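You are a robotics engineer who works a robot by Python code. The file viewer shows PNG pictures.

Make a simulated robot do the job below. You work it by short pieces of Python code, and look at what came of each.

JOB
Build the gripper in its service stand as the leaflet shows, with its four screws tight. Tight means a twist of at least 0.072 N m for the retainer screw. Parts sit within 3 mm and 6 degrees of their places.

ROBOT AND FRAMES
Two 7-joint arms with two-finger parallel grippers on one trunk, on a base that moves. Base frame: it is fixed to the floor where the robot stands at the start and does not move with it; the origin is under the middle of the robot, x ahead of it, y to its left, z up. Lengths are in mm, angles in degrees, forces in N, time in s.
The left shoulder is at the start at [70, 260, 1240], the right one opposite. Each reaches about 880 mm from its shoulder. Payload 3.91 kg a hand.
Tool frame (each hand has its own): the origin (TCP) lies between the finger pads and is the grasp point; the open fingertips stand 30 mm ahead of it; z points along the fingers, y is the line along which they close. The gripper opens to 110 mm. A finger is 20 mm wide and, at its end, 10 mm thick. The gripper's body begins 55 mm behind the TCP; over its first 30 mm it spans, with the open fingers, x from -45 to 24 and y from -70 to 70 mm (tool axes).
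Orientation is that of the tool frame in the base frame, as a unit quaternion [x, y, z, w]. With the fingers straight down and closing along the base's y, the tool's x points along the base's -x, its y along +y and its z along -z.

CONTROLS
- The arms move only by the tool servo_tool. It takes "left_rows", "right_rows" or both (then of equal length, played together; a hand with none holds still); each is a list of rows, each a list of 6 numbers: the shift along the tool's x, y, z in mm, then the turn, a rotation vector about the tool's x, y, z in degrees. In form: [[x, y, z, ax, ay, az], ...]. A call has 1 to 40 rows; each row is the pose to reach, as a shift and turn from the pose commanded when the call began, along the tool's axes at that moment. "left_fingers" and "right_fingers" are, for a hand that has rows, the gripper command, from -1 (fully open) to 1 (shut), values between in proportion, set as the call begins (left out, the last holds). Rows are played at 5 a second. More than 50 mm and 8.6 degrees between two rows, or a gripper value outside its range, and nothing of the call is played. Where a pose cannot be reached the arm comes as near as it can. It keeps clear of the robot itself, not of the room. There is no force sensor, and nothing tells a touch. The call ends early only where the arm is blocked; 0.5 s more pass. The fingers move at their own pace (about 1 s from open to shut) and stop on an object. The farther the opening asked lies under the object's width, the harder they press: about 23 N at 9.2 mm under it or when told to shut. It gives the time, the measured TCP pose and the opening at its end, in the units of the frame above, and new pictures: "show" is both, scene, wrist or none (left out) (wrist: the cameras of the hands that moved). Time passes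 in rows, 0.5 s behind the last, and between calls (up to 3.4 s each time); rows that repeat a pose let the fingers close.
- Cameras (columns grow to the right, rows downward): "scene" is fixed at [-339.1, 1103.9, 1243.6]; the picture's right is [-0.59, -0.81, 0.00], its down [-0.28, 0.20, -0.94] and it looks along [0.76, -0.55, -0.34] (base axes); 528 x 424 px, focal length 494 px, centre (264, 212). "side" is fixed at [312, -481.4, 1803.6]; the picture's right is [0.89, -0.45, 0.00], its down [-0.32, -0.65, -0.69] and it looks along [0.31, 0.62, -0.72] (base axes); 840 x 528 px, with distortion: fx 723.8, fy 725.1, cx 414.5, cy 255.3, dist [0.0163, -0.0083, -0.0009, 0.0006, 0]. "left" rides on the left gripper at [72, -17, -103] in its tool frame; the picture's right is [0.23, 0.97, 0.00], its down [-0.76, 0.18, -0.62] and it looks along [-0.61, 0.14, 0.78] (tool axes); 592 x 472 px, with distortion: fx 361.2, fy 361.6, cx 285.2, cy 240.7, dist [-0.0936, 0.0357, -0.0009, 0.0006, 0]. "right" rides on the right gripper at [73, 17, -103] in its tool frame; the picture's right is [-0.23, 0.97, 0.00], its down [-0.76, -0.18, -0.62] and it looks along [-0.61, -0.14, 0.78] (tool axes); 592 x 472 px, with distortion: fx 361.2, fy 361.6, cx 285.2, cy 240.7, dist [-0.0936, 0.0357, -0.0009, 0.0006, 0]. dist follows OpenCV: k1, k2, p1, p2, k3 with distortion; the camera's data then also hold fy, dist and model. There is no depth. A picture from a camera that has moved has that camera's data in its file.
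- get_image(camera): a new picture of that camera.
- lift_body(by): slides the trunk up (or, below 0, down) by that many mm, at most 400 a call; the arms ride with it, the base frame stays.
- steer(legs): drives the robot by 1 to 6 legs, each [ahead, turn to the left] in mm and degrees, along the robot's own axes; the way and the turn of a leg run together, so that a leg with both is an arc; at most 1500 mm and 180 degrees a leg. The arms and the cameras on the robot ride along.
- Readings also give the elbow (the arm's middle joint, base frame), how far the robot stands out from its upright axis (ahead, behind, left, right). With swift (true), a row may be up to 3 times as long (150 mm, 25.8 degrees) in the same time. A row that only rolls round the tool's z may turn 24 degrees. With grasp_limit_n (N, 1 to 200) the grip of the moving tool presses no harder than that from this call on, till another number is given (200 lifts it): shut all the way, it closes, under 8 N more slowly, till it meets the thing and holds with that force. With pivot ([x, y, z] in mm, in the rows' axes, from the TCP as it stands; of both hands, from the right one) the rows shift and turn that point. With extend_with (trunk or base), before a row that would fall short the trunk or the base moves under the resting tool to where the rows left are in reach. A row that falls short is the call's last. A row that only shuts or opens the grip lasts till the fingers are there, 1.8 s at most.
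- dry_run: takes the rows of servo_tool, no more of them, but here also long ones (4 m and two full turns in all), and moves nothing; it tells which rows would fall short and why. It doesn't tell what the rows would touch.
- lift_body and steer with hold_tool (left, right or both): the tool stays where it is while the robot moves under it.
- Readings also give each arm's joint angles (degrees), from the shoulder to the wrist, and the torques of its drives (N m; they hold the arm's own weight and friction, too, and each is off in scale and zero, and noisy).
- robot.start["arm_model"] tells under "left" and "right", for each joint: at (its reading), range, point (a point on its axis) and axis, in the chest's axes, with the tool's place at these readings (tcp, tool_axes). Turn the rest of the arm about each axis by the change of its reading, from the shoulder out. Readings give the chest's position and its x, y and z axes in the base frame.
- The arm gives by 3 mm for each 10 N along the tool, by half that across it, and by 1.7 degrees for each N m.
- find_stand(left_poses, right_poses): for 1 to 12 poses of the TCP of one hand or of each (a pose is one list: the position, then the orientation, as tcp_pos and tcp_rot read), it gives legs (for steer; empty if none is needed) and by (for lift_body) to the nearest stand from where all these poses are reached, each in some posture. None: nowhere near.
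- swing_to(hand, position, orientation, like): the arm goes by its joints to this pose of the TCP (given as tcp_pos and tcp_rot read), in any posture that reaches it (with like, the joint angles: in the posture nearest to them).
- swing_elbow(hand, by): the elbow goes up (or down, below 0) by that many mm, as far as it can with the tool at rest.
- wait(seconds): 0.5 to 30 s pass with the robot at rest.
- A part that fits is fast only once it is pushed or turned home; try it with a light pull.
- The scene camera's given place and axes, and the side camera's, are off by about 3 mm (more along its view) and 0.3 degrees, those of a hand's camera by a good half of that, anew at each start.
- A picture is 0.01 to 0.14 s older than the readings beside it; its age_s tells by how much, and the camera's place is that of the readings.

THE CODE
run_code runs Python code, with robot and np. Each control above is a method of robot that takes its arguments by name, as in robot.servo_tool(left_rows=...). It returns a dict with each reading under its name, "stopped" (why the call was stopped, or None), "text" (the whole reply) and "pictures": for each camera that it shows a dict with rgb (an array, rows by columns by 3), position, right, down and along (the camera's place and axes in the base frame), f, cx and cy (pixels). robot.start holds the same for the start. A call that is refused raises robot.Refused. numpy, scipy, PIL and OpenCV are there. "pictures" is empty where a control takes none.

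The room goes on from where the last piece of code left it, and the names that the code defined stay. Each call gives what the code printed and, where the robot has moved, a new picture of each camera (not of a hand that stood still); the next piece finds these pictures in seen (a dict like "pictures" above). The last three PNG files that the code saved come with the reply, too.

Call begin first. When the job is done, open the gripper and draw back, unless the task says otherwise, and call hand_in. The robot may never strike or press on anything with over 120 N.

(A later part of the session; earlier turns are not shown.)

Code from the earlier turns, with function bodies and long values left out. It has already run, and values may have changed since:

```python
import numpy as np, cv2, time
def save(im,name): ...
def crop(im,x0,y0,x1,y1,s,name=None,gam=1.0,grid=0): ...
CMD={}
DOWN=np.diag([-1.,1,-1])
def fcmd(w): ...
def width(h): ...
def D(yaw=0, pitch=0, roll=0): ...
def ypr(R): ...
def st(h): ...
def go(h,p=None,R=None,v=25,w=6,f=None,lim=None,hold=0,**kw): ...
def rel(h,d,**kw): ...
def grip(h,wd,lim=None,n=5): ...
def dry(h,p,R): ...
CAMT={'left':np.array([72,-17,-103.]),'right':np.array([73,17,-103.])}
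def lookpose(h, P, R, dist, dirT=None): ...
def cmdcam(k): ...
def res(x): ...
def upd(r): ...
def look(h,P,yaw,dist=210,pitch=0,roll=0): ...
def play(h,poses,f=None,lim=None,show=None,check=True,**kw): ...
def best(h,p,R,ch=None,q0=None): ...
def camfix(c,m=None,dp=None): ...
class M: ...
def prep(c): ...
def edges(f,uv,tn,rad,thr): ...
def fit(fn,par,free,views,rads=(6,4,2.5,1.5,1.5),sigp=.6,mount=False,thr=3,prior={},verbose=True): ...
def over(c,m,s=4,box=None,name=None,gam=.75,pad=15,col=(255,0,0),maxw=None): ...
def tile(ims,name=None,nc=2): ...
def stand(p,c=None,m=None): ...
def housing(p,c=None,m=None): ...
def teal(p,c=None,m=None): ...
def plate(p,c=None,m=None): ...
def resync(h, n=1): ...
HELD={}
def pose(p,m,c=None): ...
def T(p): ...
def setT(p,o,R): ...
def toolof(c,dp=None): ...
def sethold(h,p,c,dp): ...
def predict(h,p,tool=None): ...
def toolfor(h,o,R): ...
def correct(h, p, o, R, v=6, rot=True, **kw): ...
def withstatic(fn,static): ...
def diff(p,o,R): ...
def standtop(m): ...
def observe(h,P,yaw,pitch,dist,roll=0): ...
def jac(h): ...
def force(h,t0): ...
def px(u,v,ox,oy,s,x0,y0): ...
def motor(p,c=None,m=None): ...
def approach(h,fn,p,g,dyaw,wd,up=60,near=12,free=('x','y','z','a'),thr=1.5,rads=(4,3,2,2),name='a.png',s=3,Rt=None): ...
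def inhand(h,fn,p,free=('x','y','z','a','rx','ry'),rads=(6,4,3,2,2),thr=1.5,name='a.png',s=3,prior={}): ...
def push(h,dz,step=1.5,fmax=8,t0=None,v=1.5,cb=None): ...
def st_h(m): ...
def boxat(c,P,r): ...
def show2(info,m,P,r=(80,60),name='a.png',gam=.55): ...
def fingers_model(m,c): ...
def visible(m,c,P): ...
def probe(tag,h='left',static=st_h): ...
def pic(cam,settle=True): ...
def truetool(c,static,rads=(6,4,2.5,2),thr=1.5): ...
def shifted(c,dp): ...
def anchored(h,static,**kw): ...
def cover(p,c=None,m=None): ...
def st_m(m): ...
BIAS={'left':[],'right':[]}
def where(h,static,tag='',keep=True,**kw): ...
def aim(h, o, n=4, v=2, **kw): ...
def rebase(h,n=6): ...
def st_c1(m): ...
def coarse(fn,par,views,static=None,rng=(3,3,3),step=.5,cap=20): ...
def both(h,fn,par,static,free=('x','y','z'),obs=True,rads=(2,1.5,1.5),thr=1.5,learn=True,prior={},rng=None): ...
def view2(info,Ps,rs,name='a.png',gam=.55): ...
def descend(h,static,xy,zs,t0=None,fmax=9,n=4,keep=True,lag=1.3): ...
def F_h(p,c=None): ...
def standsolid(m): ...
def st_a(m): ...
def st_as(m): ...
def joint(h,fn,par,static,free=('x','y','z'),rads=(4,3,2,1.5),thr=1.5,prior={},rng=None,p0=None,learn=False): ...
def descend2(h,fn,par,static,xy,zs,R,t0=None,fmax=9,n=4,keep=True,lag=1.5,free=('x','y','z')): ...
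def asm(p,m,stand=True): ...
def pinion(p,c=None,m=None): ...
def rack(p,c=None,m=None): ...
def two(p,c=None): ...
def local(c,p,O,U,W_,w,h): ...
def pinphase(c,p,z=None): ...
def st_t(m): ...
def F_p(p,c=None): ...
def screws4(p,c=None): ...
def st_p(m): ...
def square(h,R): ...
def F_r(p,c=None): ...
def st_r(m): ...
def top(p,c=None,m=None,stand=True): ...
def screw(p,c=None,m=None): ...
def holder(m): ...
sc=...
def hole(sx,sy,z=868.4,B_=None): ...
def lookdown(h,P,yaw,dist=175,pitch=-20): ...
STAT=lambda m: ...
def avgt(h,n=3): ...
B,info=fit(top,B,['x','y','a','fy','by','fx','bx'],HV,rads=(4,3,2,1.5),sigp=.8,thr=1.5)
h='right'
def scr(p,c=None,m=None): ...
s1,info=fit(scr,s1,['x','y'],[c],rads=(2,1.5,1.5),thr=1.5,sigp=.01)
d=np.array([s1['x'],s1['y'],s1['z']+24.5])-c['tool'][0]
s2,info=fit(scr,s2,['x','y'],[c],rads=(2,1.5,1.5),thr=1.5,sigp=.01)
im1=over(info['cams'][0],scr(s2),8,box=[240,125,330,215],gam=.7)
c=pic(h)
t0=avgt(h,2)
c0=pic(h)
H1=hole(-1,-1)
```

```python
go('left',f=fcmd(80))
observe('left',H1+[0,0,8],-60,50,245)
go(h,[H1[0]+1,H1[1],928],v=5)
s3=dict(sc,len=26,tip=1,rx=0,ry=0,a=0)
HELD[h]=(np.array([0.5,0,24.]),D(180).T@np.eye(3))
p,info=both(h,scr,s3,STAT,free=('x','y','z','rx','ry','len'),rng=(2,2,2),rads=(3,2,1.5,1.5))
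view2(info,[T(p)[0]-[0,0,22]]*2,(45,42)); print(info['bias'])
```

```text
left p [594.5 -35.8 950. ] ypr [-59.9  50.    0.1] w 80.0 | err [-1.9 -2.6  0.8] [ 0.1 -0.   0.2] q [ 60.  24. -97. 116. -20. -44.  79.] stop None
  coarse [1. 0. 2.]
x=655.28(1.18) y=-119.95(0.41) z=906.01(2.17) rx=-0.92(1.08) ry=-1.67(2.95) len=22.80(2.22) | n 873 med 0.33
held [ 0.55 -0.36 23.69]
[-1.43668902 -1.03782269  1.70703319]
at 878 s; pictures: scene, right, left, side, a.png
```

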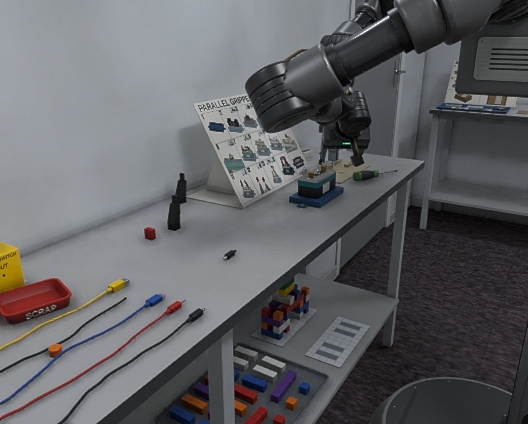

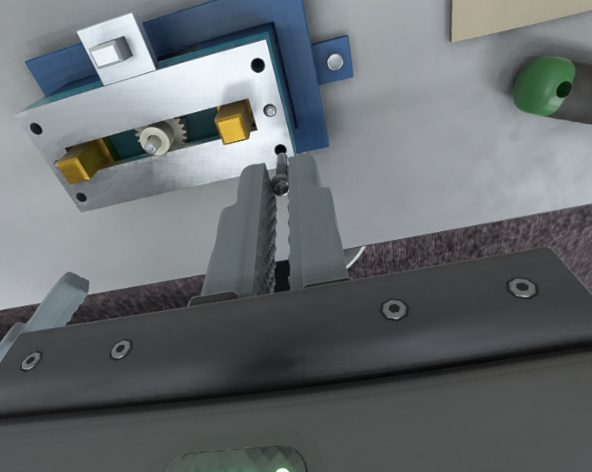

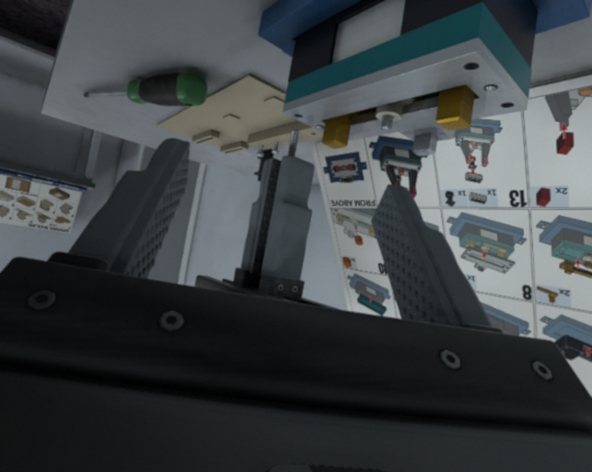

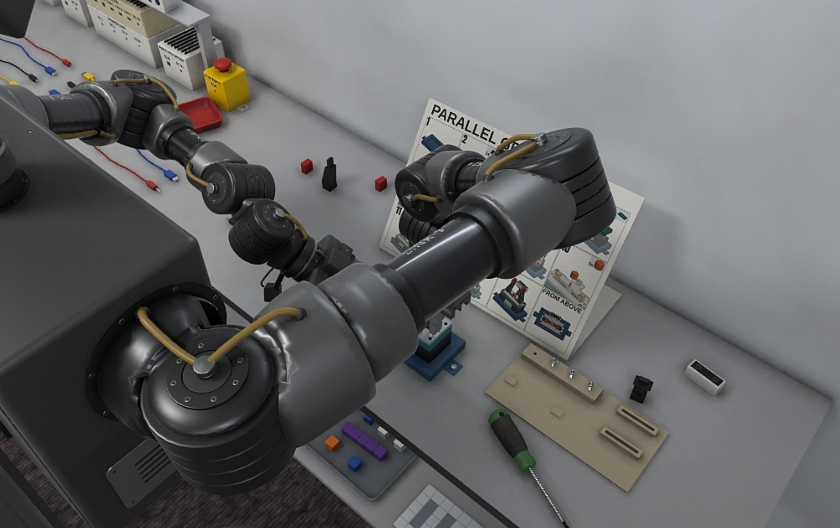

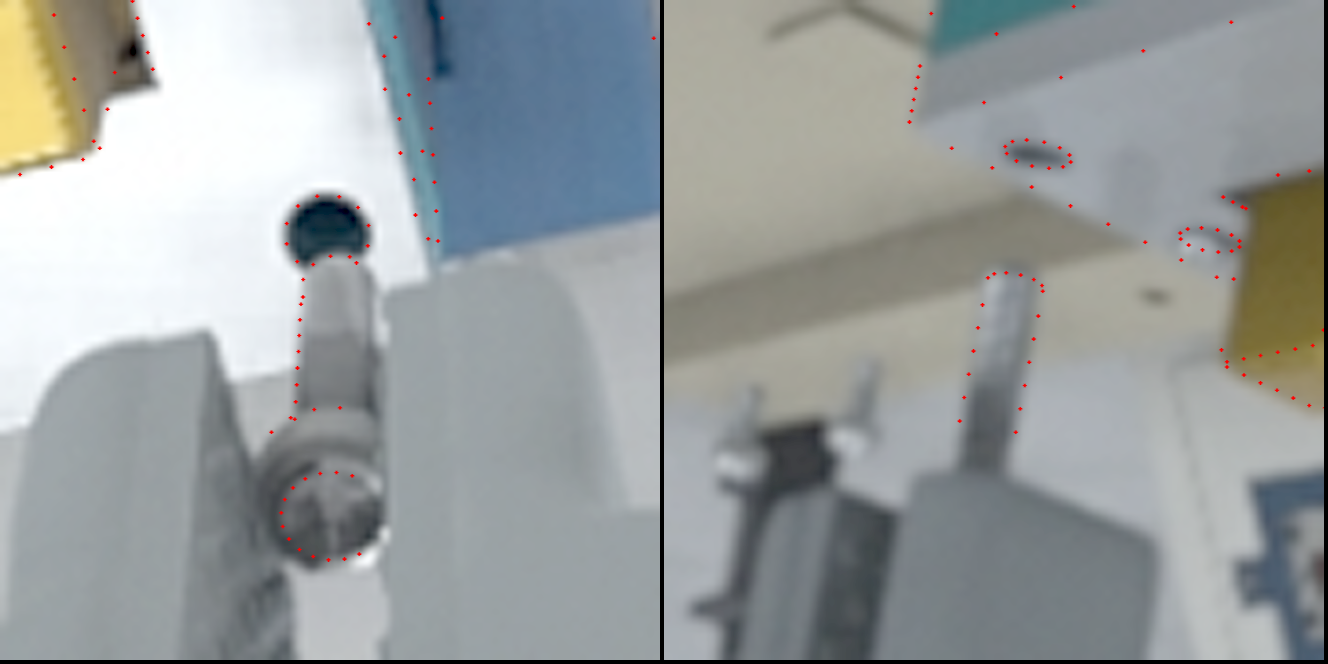

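```python
import io, contextlib
SL=28.0  # overall length
def scrt(p,c=None,m=None):
    m=m or M(); pose(p,m); L=p['L']
    m.cyl(0,0,4.55,L-4,L-1.4,n=20,top=False,ns=4); m.circ(0,0,2.84,L,20); m.cyl(0,0,3.6,L-1.4,L-.2,top=False,bottom=False,ns=0)
    m.cyl(0,0,p['sr'],.8,L-4,top=False,bottom=False,ns=24,n=12); m.circ(0,0,p['tr'],0,16); return m
s4=dict(x=0,y=0,z=0,a=0,rx=0,ry=0,L=28,sr=2.3,tr=1.8)
HELD[h]=(np.array([0.5,-.2,23.8+28]),D(180).T@np.eye(3))
def quiet(f,*a,**k):
    with contextlib.redirect_stdout(io.StringIO()): return f(*a,**k)
BIAS[h]=[np.array([-1.4,-1,1.7])]; hs=[]
for z in (877,875,873,871.5):
    aim(h,np.r_[H1[:2],z],n=3)
    p,info=both(h,scrt,s4,STAT,free=('x','y','z','rx','ry','L','sr','tr'),rads=(2.5,2,1.5),learn=False,prior={'rx':1,'ry':1.5,'L':1,'sr':.2,'tr':.3})
    tp,tR=info['raw'][0]['tool']; tp=tp+info['dp'][0]; hs.append(tR.T@(T(p)[0]-tp)); BIAS[h].append(info['bias'])
    print('   tip err',(T(p)[0]-np.r_[H1[:2],z]).round(2),'held',hs[-1].round(2),'bias',info['bias'].round(2))
    HELD[h]=(np.mean(hs,0),HELD[h][1])
view2(info,[T(p)[0]+[0,0,4]]*2,(30,25))
```

```text
x=655.40(0.29) y=-118.73(0.26) z=878.60(0.36) rx=-0.22(0.65) ry=-0.27(1.01) L=28.03(0.75) sr=2.27(0.11) tr=1.93(0.24) | n 902 med 0.32
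   tip err [0.26 0.57 1.6 ] held [ 1.07 -0.15 50.82] bias [-1.8  -0.43  2.31]
x=656.11(0.31) y=-119.18(0.26) z=874.59(0.35) rx=-0.18(0.64) ry=-0.06(1.04) L=27.95(0.76) sr=2.28(0.11) tr=1.93(0.26) | n 900 med 0.33
   tip err [ 0.98  0.12 -0.41] held [ 1.11 -0.07 50.63] bias [-0.71 -0.61  1.41]
x=656.27(0.26) y=-119.16(0.23) z=872.41(0.32) rx=-0.34(0.60) ry=-0.65(0.97) L=28.37(0.73) sr=2.28(0.10) tr=1.92(0.23) | n 892 med 0.32
   tip err [ 1.13  0.14 -0.59] held [ 1.08 -0.07 51.73] bias [-0.2  -0.56  2.22]
x=655.28(0.26) y=-118.79(0.23) z=870.14(0.33) rx=-0.25(0.60) ry=-0.60(0.97) L=28.51(0.74) sr=2.28(0.10) tr=1.87(0.25) | n 887 med 0.31
   tip err [ 0.14  0.51 -1.36] held [ 0.91 -0.13 52.22] bias [-0.54 -0.24  1.79]
at 885 s; pictures: scene, right, side, a.png
```

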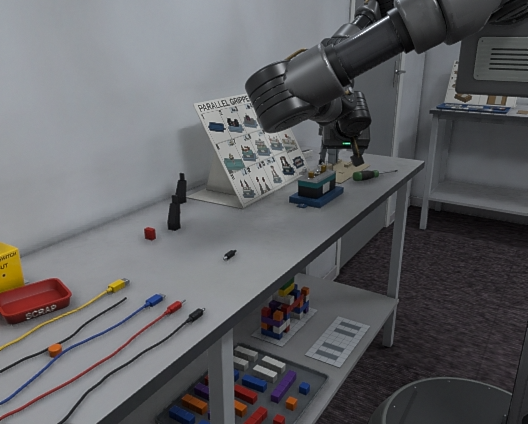

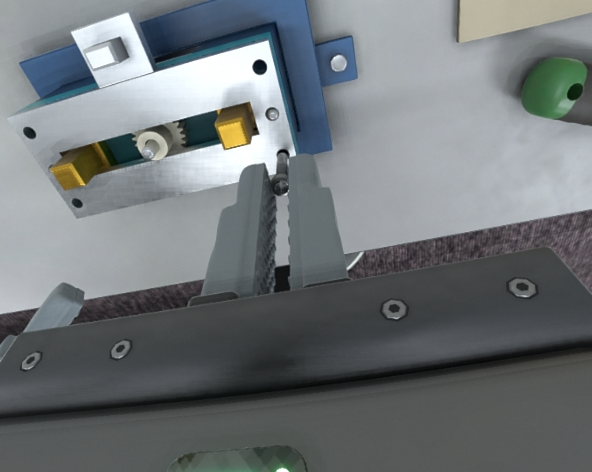

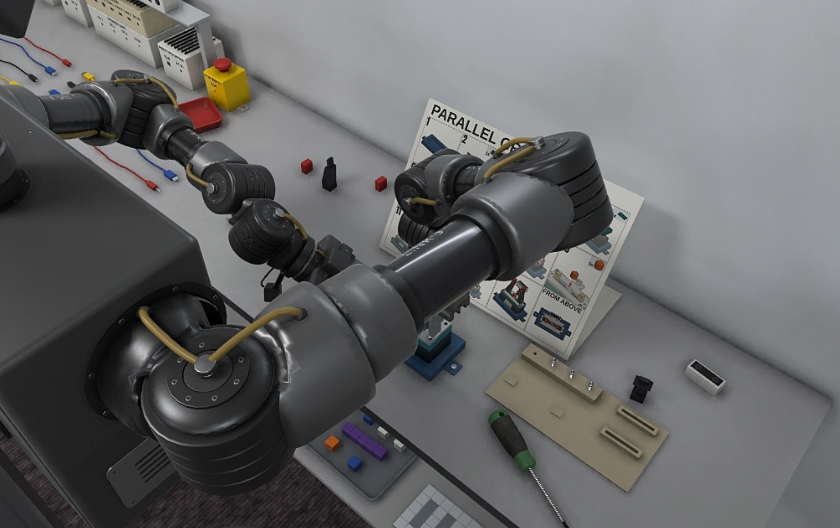

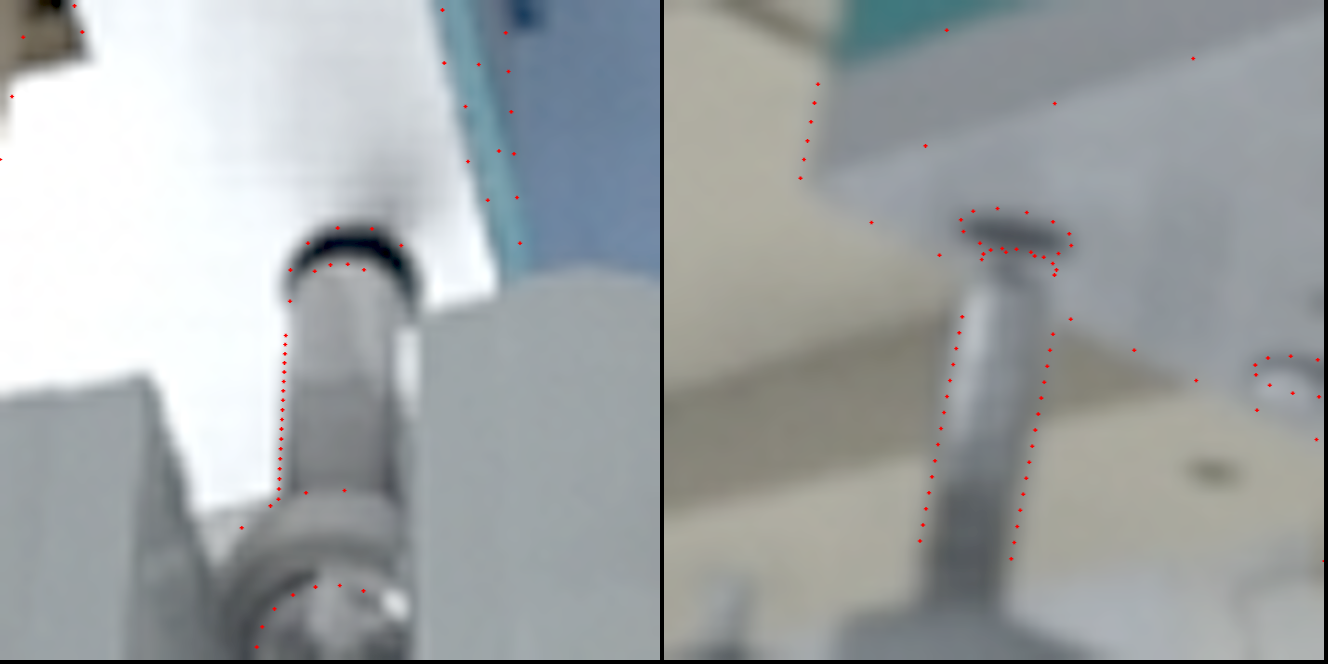

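```python
t0=avgt(h,3)
HELD[h]=(np.array([.9,-.1,51.5]),HELD[h][1])
ok,q,c=descend(h,STAT,H1,[868.5,867,865,862.5,860,856,852,850,848.5],t0,fmax=3,n=5)
cl=pic('left'); print(ok,width(h))
tile([crop(c,230,120,340,230,6,gam=.7),crop(cl,*boxat(camfix(cl),H1+[0,0,5],35),9,gam=.6)],'a.png')
```

```text
z 868.5 err [ 0.35  0.52 -0.26] F [ 0.1  0.4 -0.4]
  z 867.0 err [ 0.25  1.41 -0.1 ] F [ 0.  -0.4  1.8]
  z 865.0 err [-0.43  0.91 -0.22] F [0.3 0.6 0.1]
  z 862.5 err [0.67 0.04 0.06] F [-0.3  0.2  0.1]
  z 860.0 err [ 0.07  0.47 -0.37] F [ 0.2 -0.6  2.3]
  z 856.0 err [-0.53 -0.04 -0.33] F [ 0.1  0.2 -0.5]
  z 852.0 err [ 0.48 -0.82 -0.48] F [ 1.1 -0.3 -0. ]
  z 850.0 err [ 0.63 -0.81  0.41] F [-0.3  0.1  0.6]
  z 848.5 err [ 0.43 -0.72  0.34] F [-0.   1.6 -1.2]
True 7.9
at 897 s; pictures: scene, right, side, a.png
```

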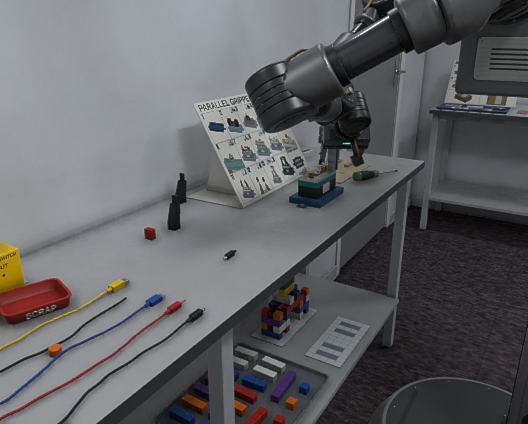

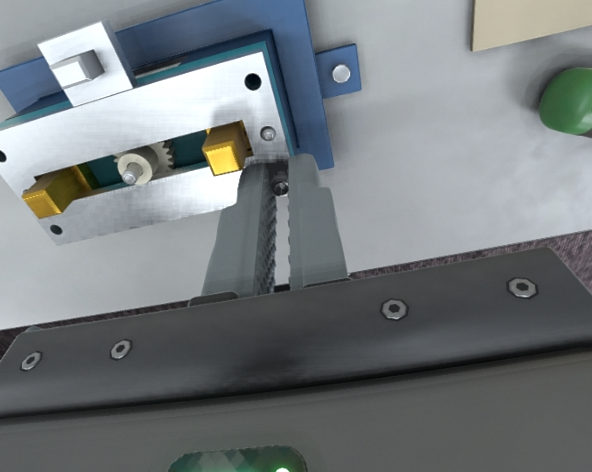

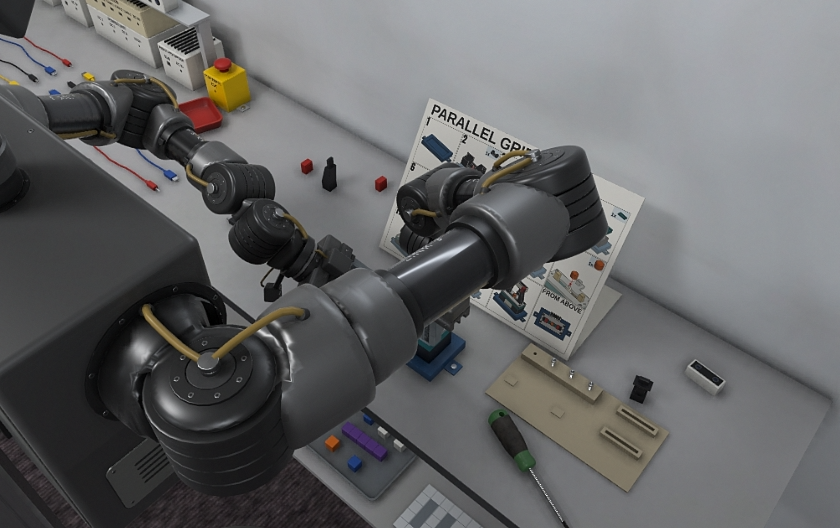

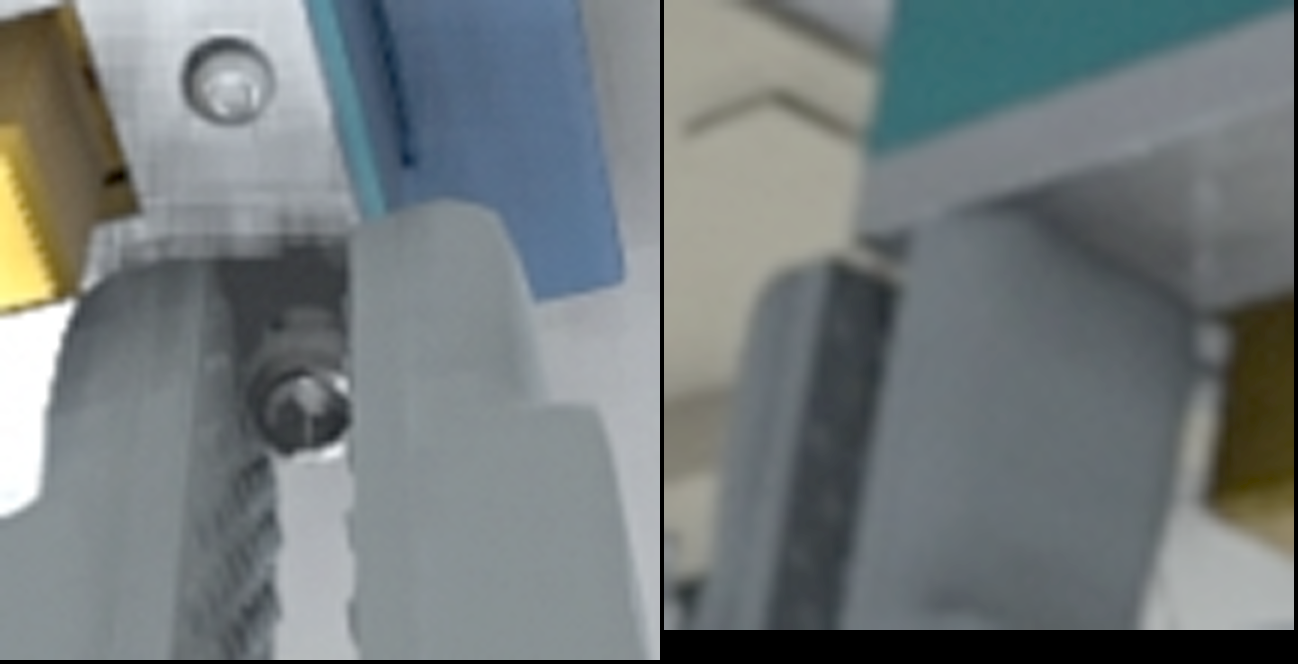

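```python
grip(h,15,n=3); rel(h,[0,0,22],v=6)
def heads(hs_,p=None):
    pass
def fitscrew(P,zt=875.5,hands=('right','left'),free=('x','y','z'),rng=(1,1,3),name='a.png'):
    cs=[anchored(k,STAT) for k in hands]
    p0=dict(sc,x=P[0],y=P[1],z=zt,rx=0,ry=0,len=3,tip=0)
    def f(p,c=None,m=None):
        return scr(p,c,m)
    p0=coarse(scr,p0,cs,STAT,rng,step=.25)
    F=withstatic(scr,STAT); p,info=fit(F,p0,list(free),cs,rads=(2,1.5,1.5),thr=1.5,sigp=.3); info['m']=F(p)
    view2(info,[T(p)[0]]*2,(25,20),name=name); return p
p=fitscrew(H1); print(H1)
```

```text
coarse [ 0.  -0.5  1. ]
x=655.24(0.14) y=-119.67(0.12) z=876.69(0.18) | n 873 med 0.43
[ 655.13634    -119.29929322  868.4       ]
at 901 s; pictures: scene, right, side, a.png
```

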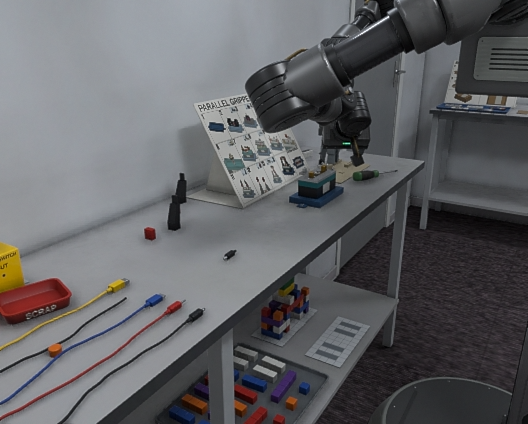

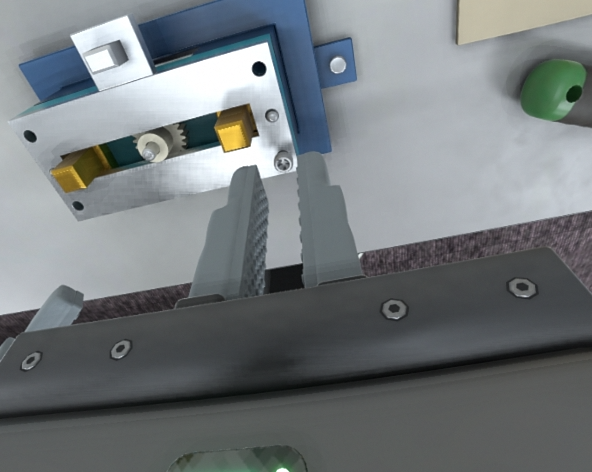

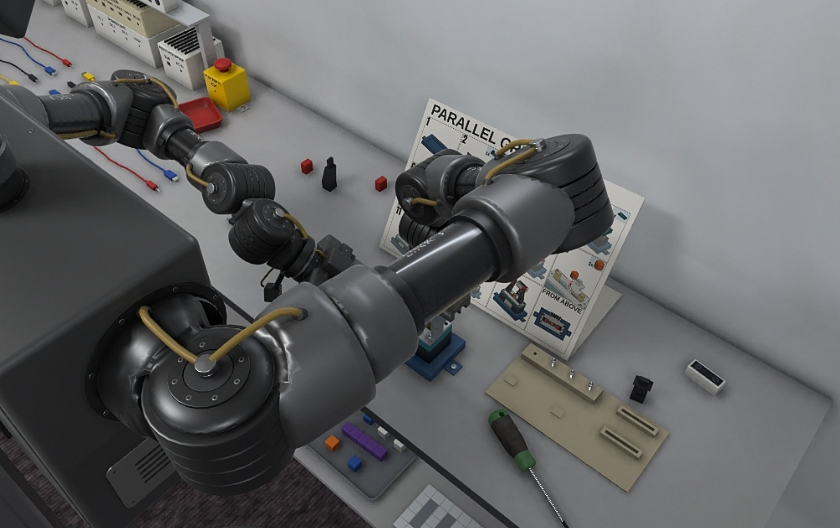

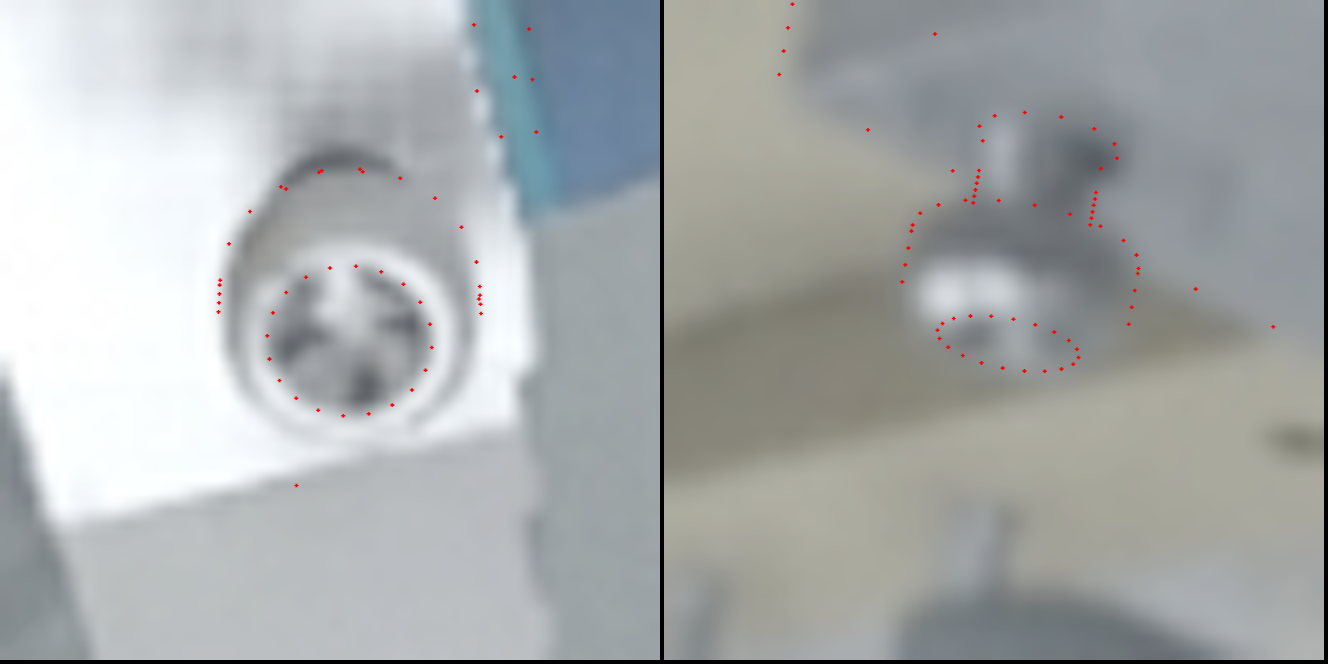

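```python
def pickscrew(y):
    h='right'
    go(h,np.r_[CMD[h][0][:2],945],v=15); go(h,[777,y,925],D(90),f=fcmd(20),w=8); go(h,[777,y,872],v=15)
    s1=dict(sc,x=777,y=y,len=11,rx=0,ry=0,tip=0)
    c=pic(h); s1=coarse(scr,s1,[c],None,(4,4,0)); s1,info=fit(scr,s1,['x','y'],[c],rads=(2,1.5,1.5),thr=1.5,sigp=.01)
    d=np.array([s1['x'],s1['y'],s1['z']+24.5])-c['tool'][0]; rel(h,d,v=6)
    c=pic(h); s2=coarse(scr,s1,[c],None,(3,3,0)); s2,info=fit(scr,s2,['x','y'],[c],rads=(2,1.5,1.5),thr=1.5,sigp=.01)
    r=np.array([s2['x'],s2['y'],s2['z']])-c['tool'][0]; print('rel',r.round(2))
    im1=over(info['cams'][0],scr(s2),5,box=[240,125,330,215],gam=.7)
    if np.linalg.norm(r[:2])>2.2: save(im1,'b.png'); raise RuntimeError('off')
    if np.linalg.norm(r[:2])>1: rel(h,[r[0],r[1],0],v=1); r[:2]=0
    grip(h,0,n=5); w=width(h); print('w',w); assert 7<w<9.5
    rel(h,[0,0,6],v=2); rel(h,[0,0,25],v=4); rel(h,[0,0,50],v=15); c=pic(h)
    tile([im1,crop(c,240,125,330,215,5,gam=.7)],'b.png')
    HELD[h]=(np.array([-r[1],0,51.8]),D(180).T@np.eye(3))
def overhole(H,oyaw,odist=245,opit=50):
    h='right'
    go(h,[700,-170,950],D(180),w=8); go(h,[H[0]+1,H[1],945],v=20)
    observe('left',H+[0,0,8],oyaw,opit,odist)
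    BIAS[h]=[np.array([-1.,-.5,1.8])]; hs=[]
    for i,z in enumerate((879,875.5,873,871)):
        aim(h,np.r_[H[:2],z],n=3,v=6 if i==0 else 2)
        p,info=quiet(both,h,scrt,s4,STAT,free=('x','y','z','rx','ry','sr'),rads=(2.5,2,1.5),learn=False,prior={'rx':1,'ry':1.5,'sr':.1},rng=(2,1,1) if i==0 else None)
        tp,tR=info['raw'][0]['tool']; tp=tp+info['dp'][0]; hs.append(tR.T@(T(p)[0]-tp)); BIAS[h].append(info['bias'])
        print('   tip err',(T(p)[0]-np.r_[H[:2],z]).round(2),'tilt %.1f %.1f'%(p['rx'],p['ry']),'held',hs[-1].round(2),'bias',info['bias'].round(2))
        HELD[h]=(np.mean(hs,0),HELD[h][1])
    view2(info,[T(p)[0]+[0,0,4]]*2,(30,25))
s4.update(sr=2.2,L=28.5)
pickscrew(-281.5)
H2=hole(1,-1); overhole(H2,-85,255)
```

```text
coarse [-0.5  1.   0. ]
x=776.76(0.10) y=-280.45(0.15) | n 44 med 0.20
  coarse [ 0. -2.  0.]
x=776.72(0.10) y=-282.21(0.16) | n 47 med 0.23
rel [  1.08  -0.5  -24.64]
w 8.2
left p [674.2  -7.  954.2] ypr [-85.1  50.3   0.3] w 80.0 | err [-2.4  0.1  1.6] [-0.2 -0.2  0.1] q [ 70.  26. -97.  95. -28.   0.  64.] stop None
   tip err [ 1.2   2.73 -2.18] tilt 0.5 -0.7 held [ 0.03 -0.4  53.86] bias [0.15 1.54 1.68]
   tip err [ 1.16  0.59 -0.15] tilt 0.5 -1.0 held [ 0.17 -0.38 53.94] bias [0.53 0.76 1.66]
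   tip err [0.86 0.53 1.18] tilt 0.3 -1.1 held [ 0.14 -0.38 54.04] bias [0.67 0.89 3.04]
   tip err [-0.09 -0.27  0.69] tilt 0.5 -0.9 held [ 0.16 -0.39 53.77] bias [0.26 0.41 2.63]
at 930 s; pictures: scene, right, left, side, b.png, a.png
```

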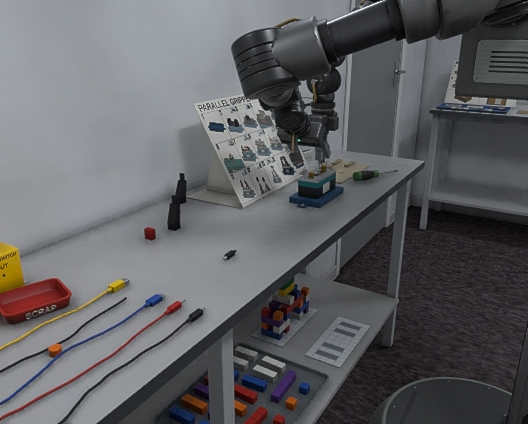

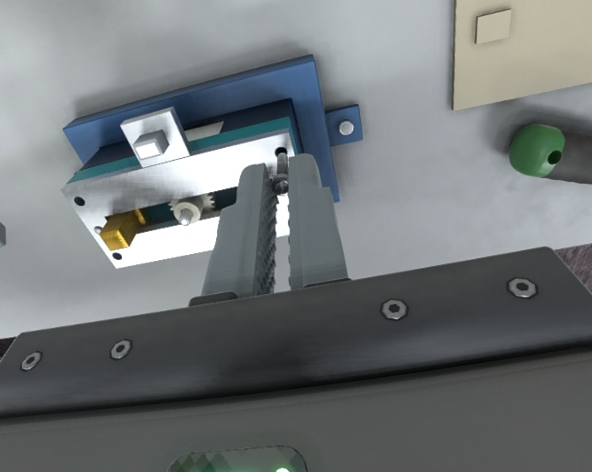

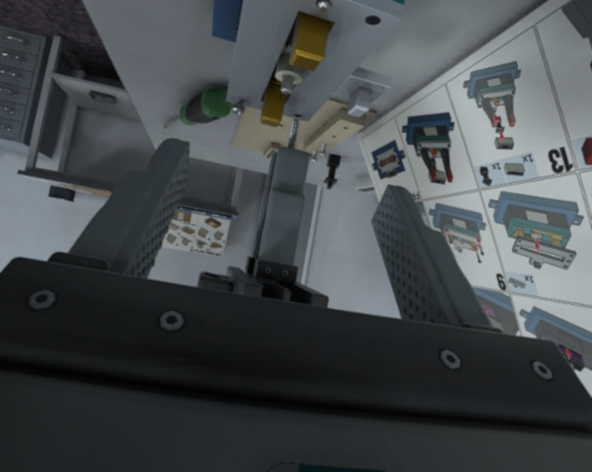

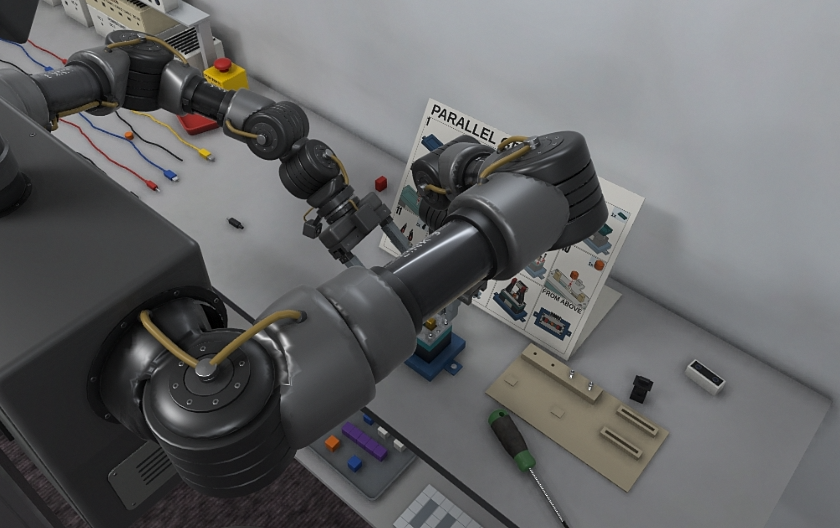

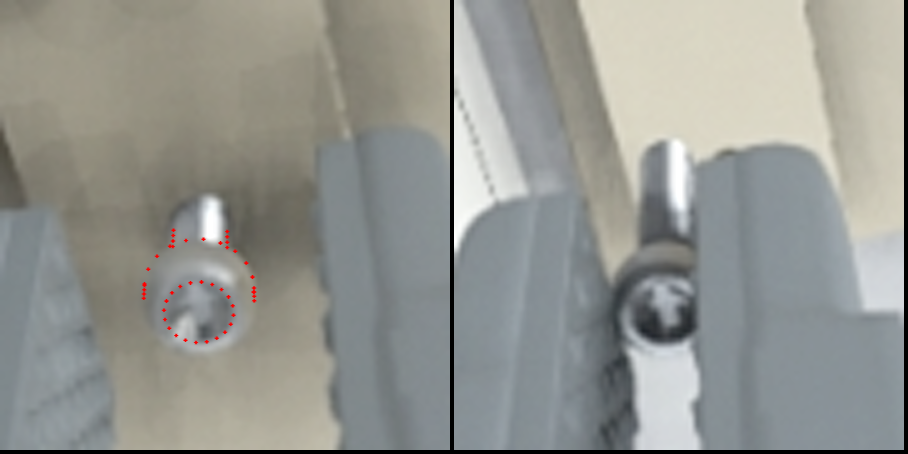

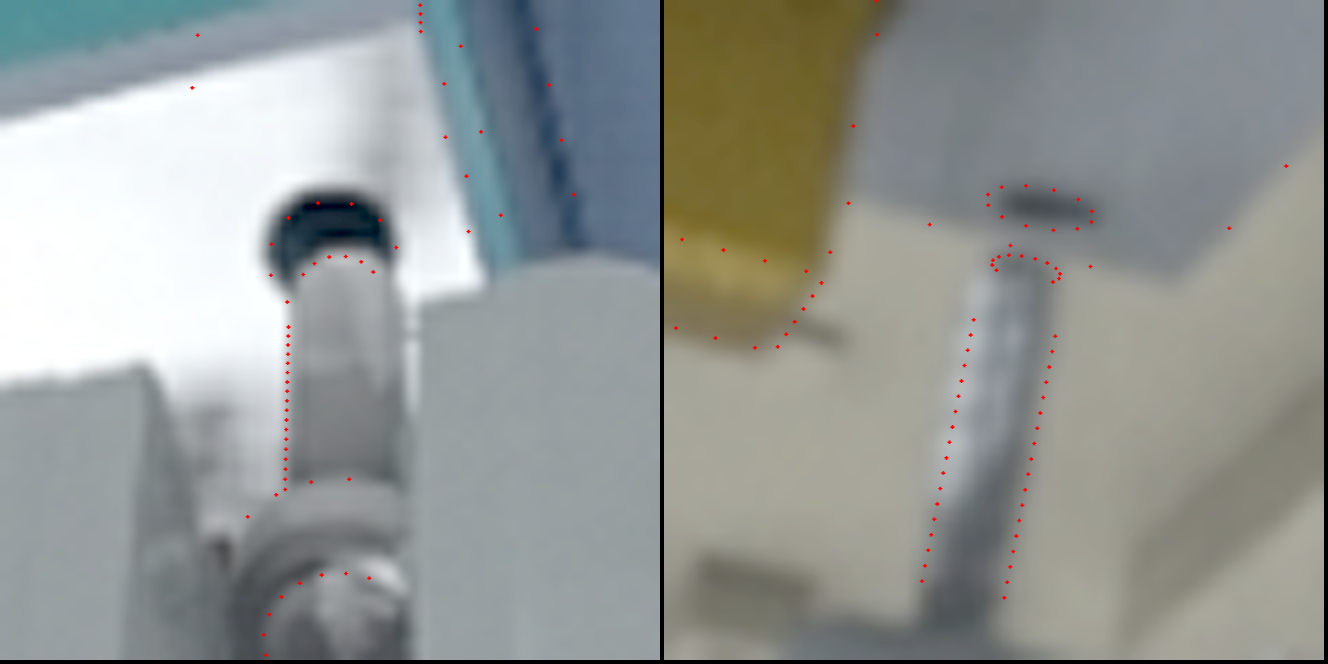

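```python
def refitB(hands=('right','left'),free=('x','y','a')):
    global B
    cs=[anchored(k,STAT) for k in hands]
    B,info=fit(top,B,list(free),cs,rads=(3,2,1.5),sigp=.8,thr=1.5); return info
def insert(H,zend=849):
    h='right'; t0=avgt(h,3)
    zs=[869.5,868,866.5,864.5,862.5,860,856,852,zend]
    ok,q,c=descend(h,STAT,H,zs,t0,fmax=3.5,n=4)
    if not ok:
        cl=pic('left'); tile([crop(c,230,120,340,230,6,gam=.7),crop(cl,*boxat(camfix(cl),H+[0,0,5],35),9,gam=.6)],'a.png'); raise RuntimeError('blocked')
    grip(h,15,n=3); rel(h,[0,0,22],v=6)
    return fitscrew(H)
refitB(); print(hole(1,-1),H2)
H2=H2+[.45,.15,0]
p=insert(H2)
```

```text
x=674.99(0.15) y=-63.19(0.16) a=0.60(0.07) | n 616 med 0.31
[ 695.64432944 -119.18136963  868.4       ] [ 695.26740967 -119.14966163  868.4       ]
  z 869.5 err [-0.36 -0.34 -0.14] F [-0.9 -0.5  0.5]
  z 868.0 err [-0.3  -0.27 -0.79] F [ 0.9 -0.8  1. ]
  z 866.5 err [-0.3  -0.49 -1.1 ] F [ 1.2 -1.5  0.2]
  z 864.5 err [ 0.06 -0.07 -0.7 ] F [-0.7 -0.3 -0.2]
  z 862.5 err [-0.19  0.93 -0.12] F [-0.2 -0.5  0.5]
  z 860.0 err [-0.71  0.42  0.32] F [-0.  -0.3  1.5]
  z 856.0 err [ 0.64  0.81 -0.53] F [ 0.2 -0.6 -0.8]
  z 852.0 err [ 0.4   0.39 -0.05] F [ 1.  -0.  -1.6]
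  z 849.0 err [0.06 0.07 0.09] F [-0.5 -0.8  1.3]
  coarse [-0.5  -0.25  1.  ]
x=695.30(0.14) y=-119.47(0.15) z=876.52(0.20) | n 718 med 0.33
at 947 s; pictures: scene, right, side, a.png
```

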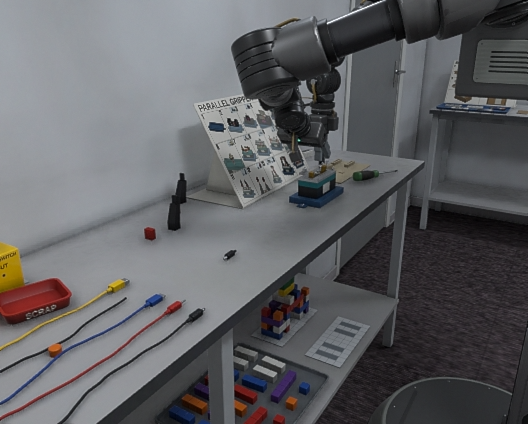

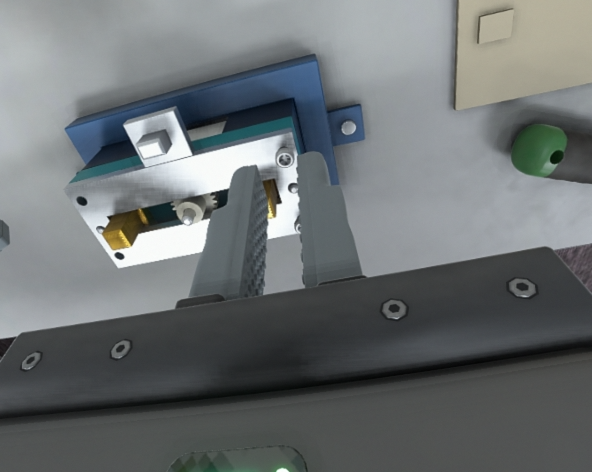

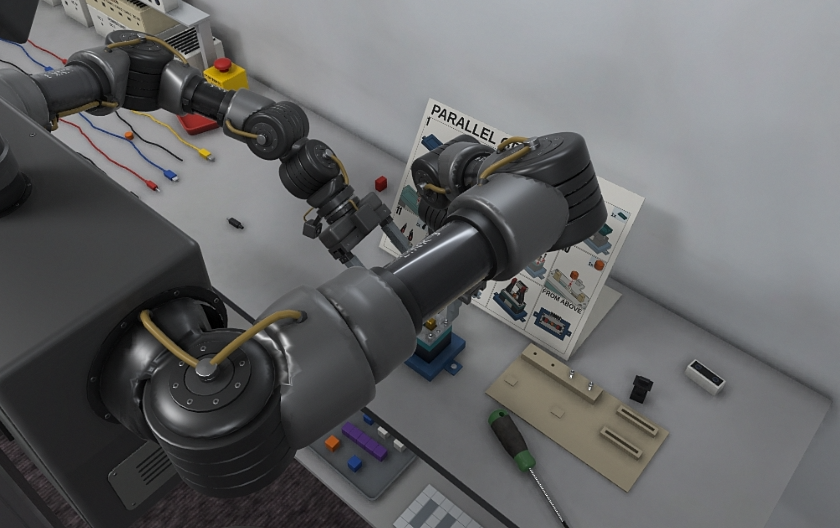

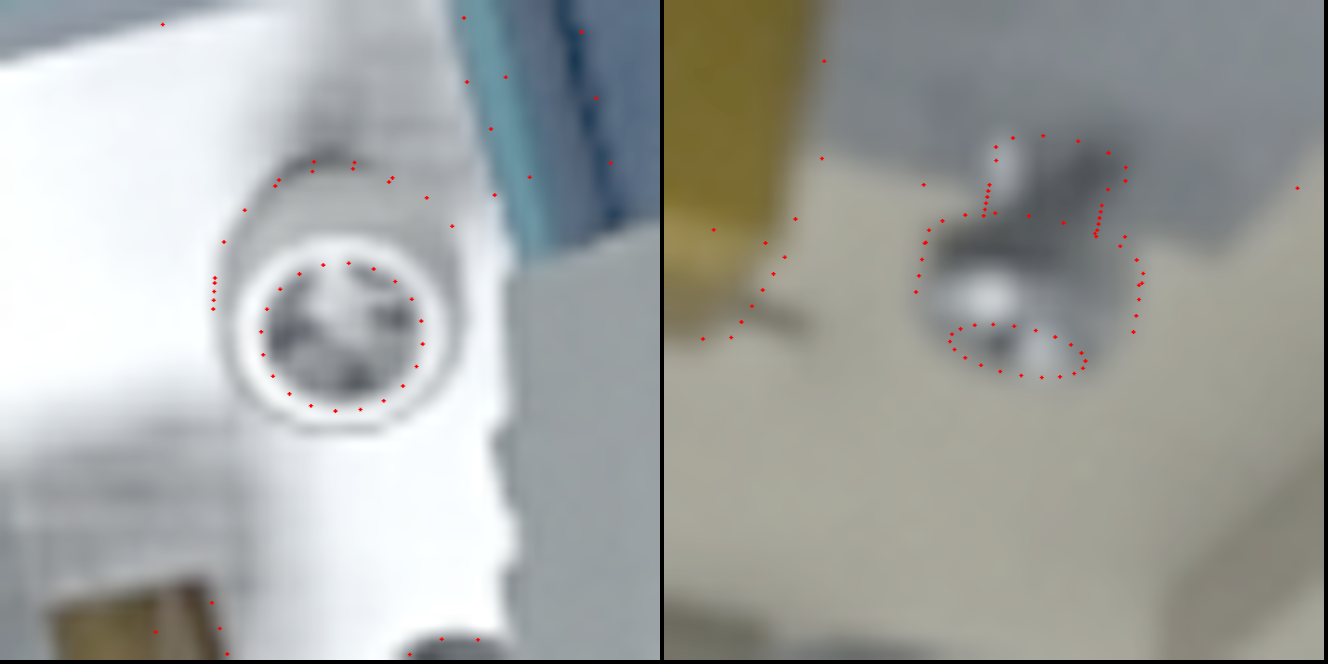

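```python
H3=hole(-1,1)
observe('left',H3+[0,0,8],-70,45,260)
pickscrew(-317)
overhole(H3,-70,240,47)
```

```text
left p [606.8  94.  966.1] ypr [-69.8  45.2  -0.3] w 80.0 | err [-1.   0.3  1.8] [-0.3  0.2 -0. ] q [ 69.  43. -98. 121. -29. -21.  76.] stop None
  coarse [ 0.5 -0.5  0. ]
x=777.55(0.10) y=-317.33(0.16) | n 43 med 0.20
  coarse [-0.5  0.5  0. ]
x=776.93(0.10) y=-316.99(0.15) | n 45 med 0.14
rel [  0.54  -0.51 -23.44]
w 7.8
left p [614.4  80.4 952.1] ypr [-70.2  46.9   0.1] w 80.0 | err [-0.5  0.4 -0.5] [ 0.1  0.  -0.2] q [ 65.  41. -98. 117. -25. -21.  71.] stop None
   tip err [1.11 0.97 1.59] tilt 0.2 -0.4 held [ 1.44 -0.25 50.49] bias [-0.82  0.12  2.08]
   tip err [ 1.65  0.82 -0.47] tilt 0.5 -1.0 held [ 1.8  -0.22 50.62] bias [0.34 0.44 1.59]
   tip err [1.3  0.47 0.55] tilt 0.7 -1.2 held [ 2.1  -0.24 50.32] bias [0.31 0.32 2.14]
   tip err [-0.61 -0.35 -0.9 ] tilt 0.4 -0.8 held [ 1.42 -0.29 50.96] bias [-0.38 -0.19  1.52]
at 978 s; pictures: scene, right, left, side, b.png, a.png
```

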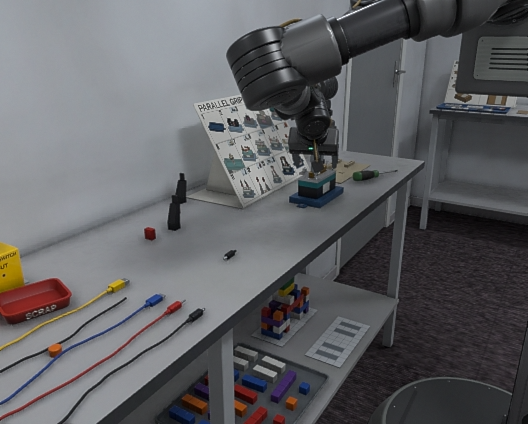

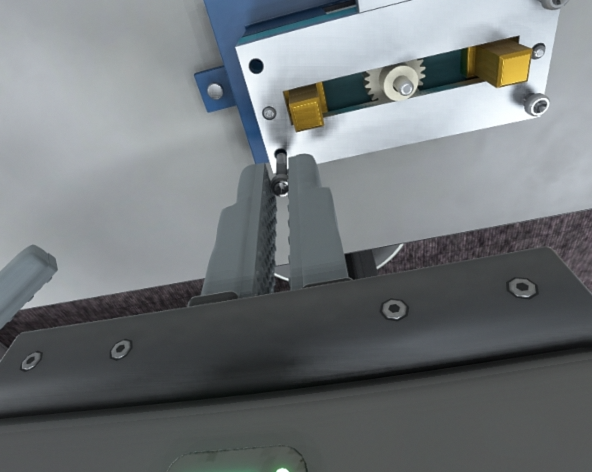

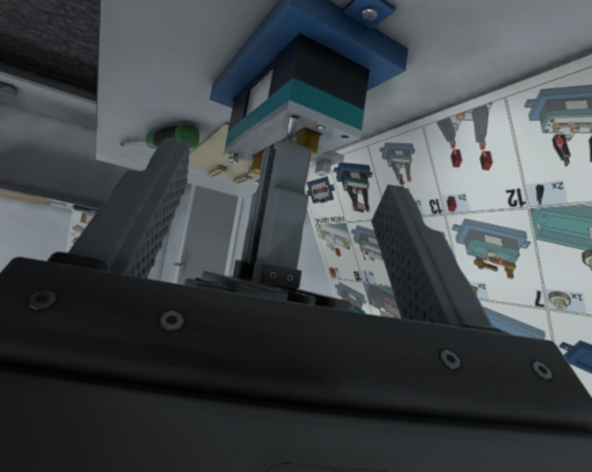

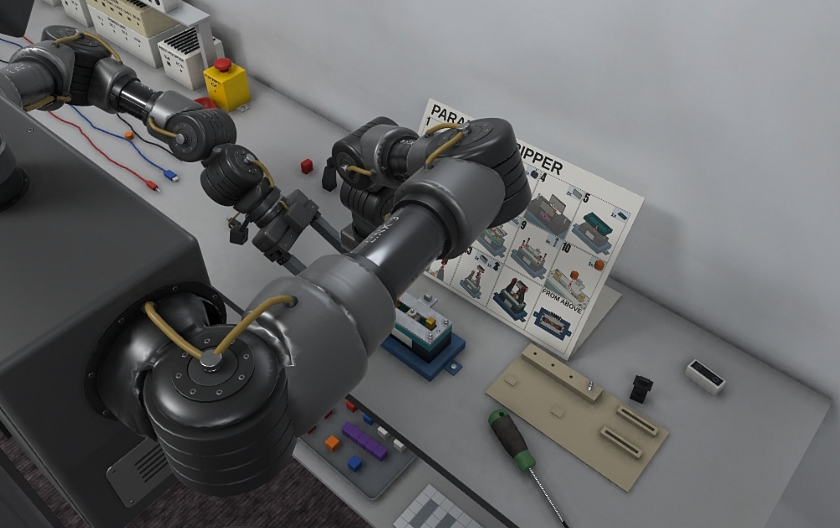

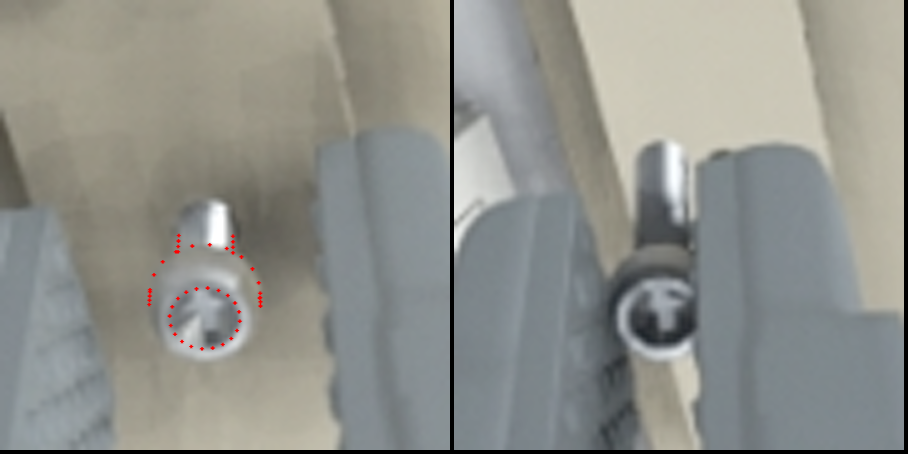

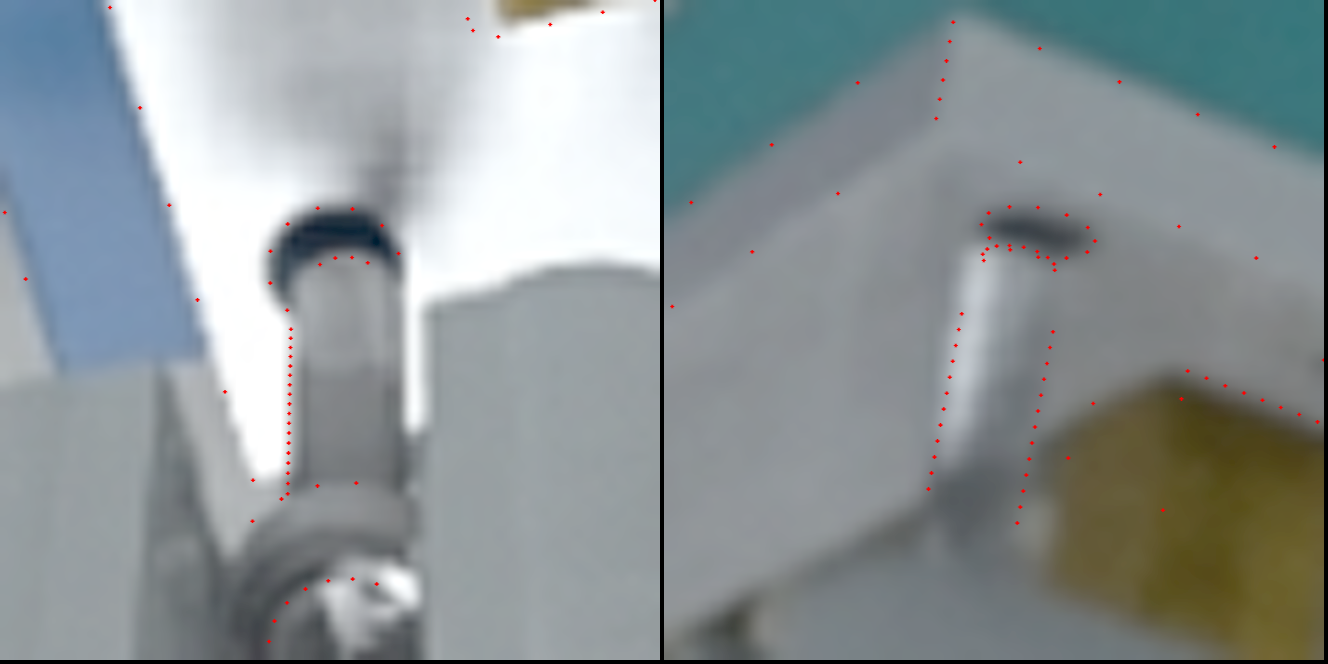

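```python
HELD[h]=(np.array([1.0,-.25,52.0]),HELD[h][1])
aim(h,np.r_[H3[:2],869.7],n=4)
cr=anchored('right',STAT); cl=anchored('left',STAT); q=cr['tool'][0]+cr['tool'][1]@HELD[h][0]; print(q-H3)
def raw2(cr,cl,P,r1=22,r2=20,name='a.png'):
    tile([crop(cr,*boxat(camfix(cr),P,r1),330/r1,gam=.8),crop(cl,*boxat(camfix(cl),P,r2),330/r2,gam=.8)],name)
raw2(cr,cl,H3+[0,0,4])
```

```text
[-0.12564447  0.28056482  0.60801312]
at 980 s; pictures: scene, side, a.png
```

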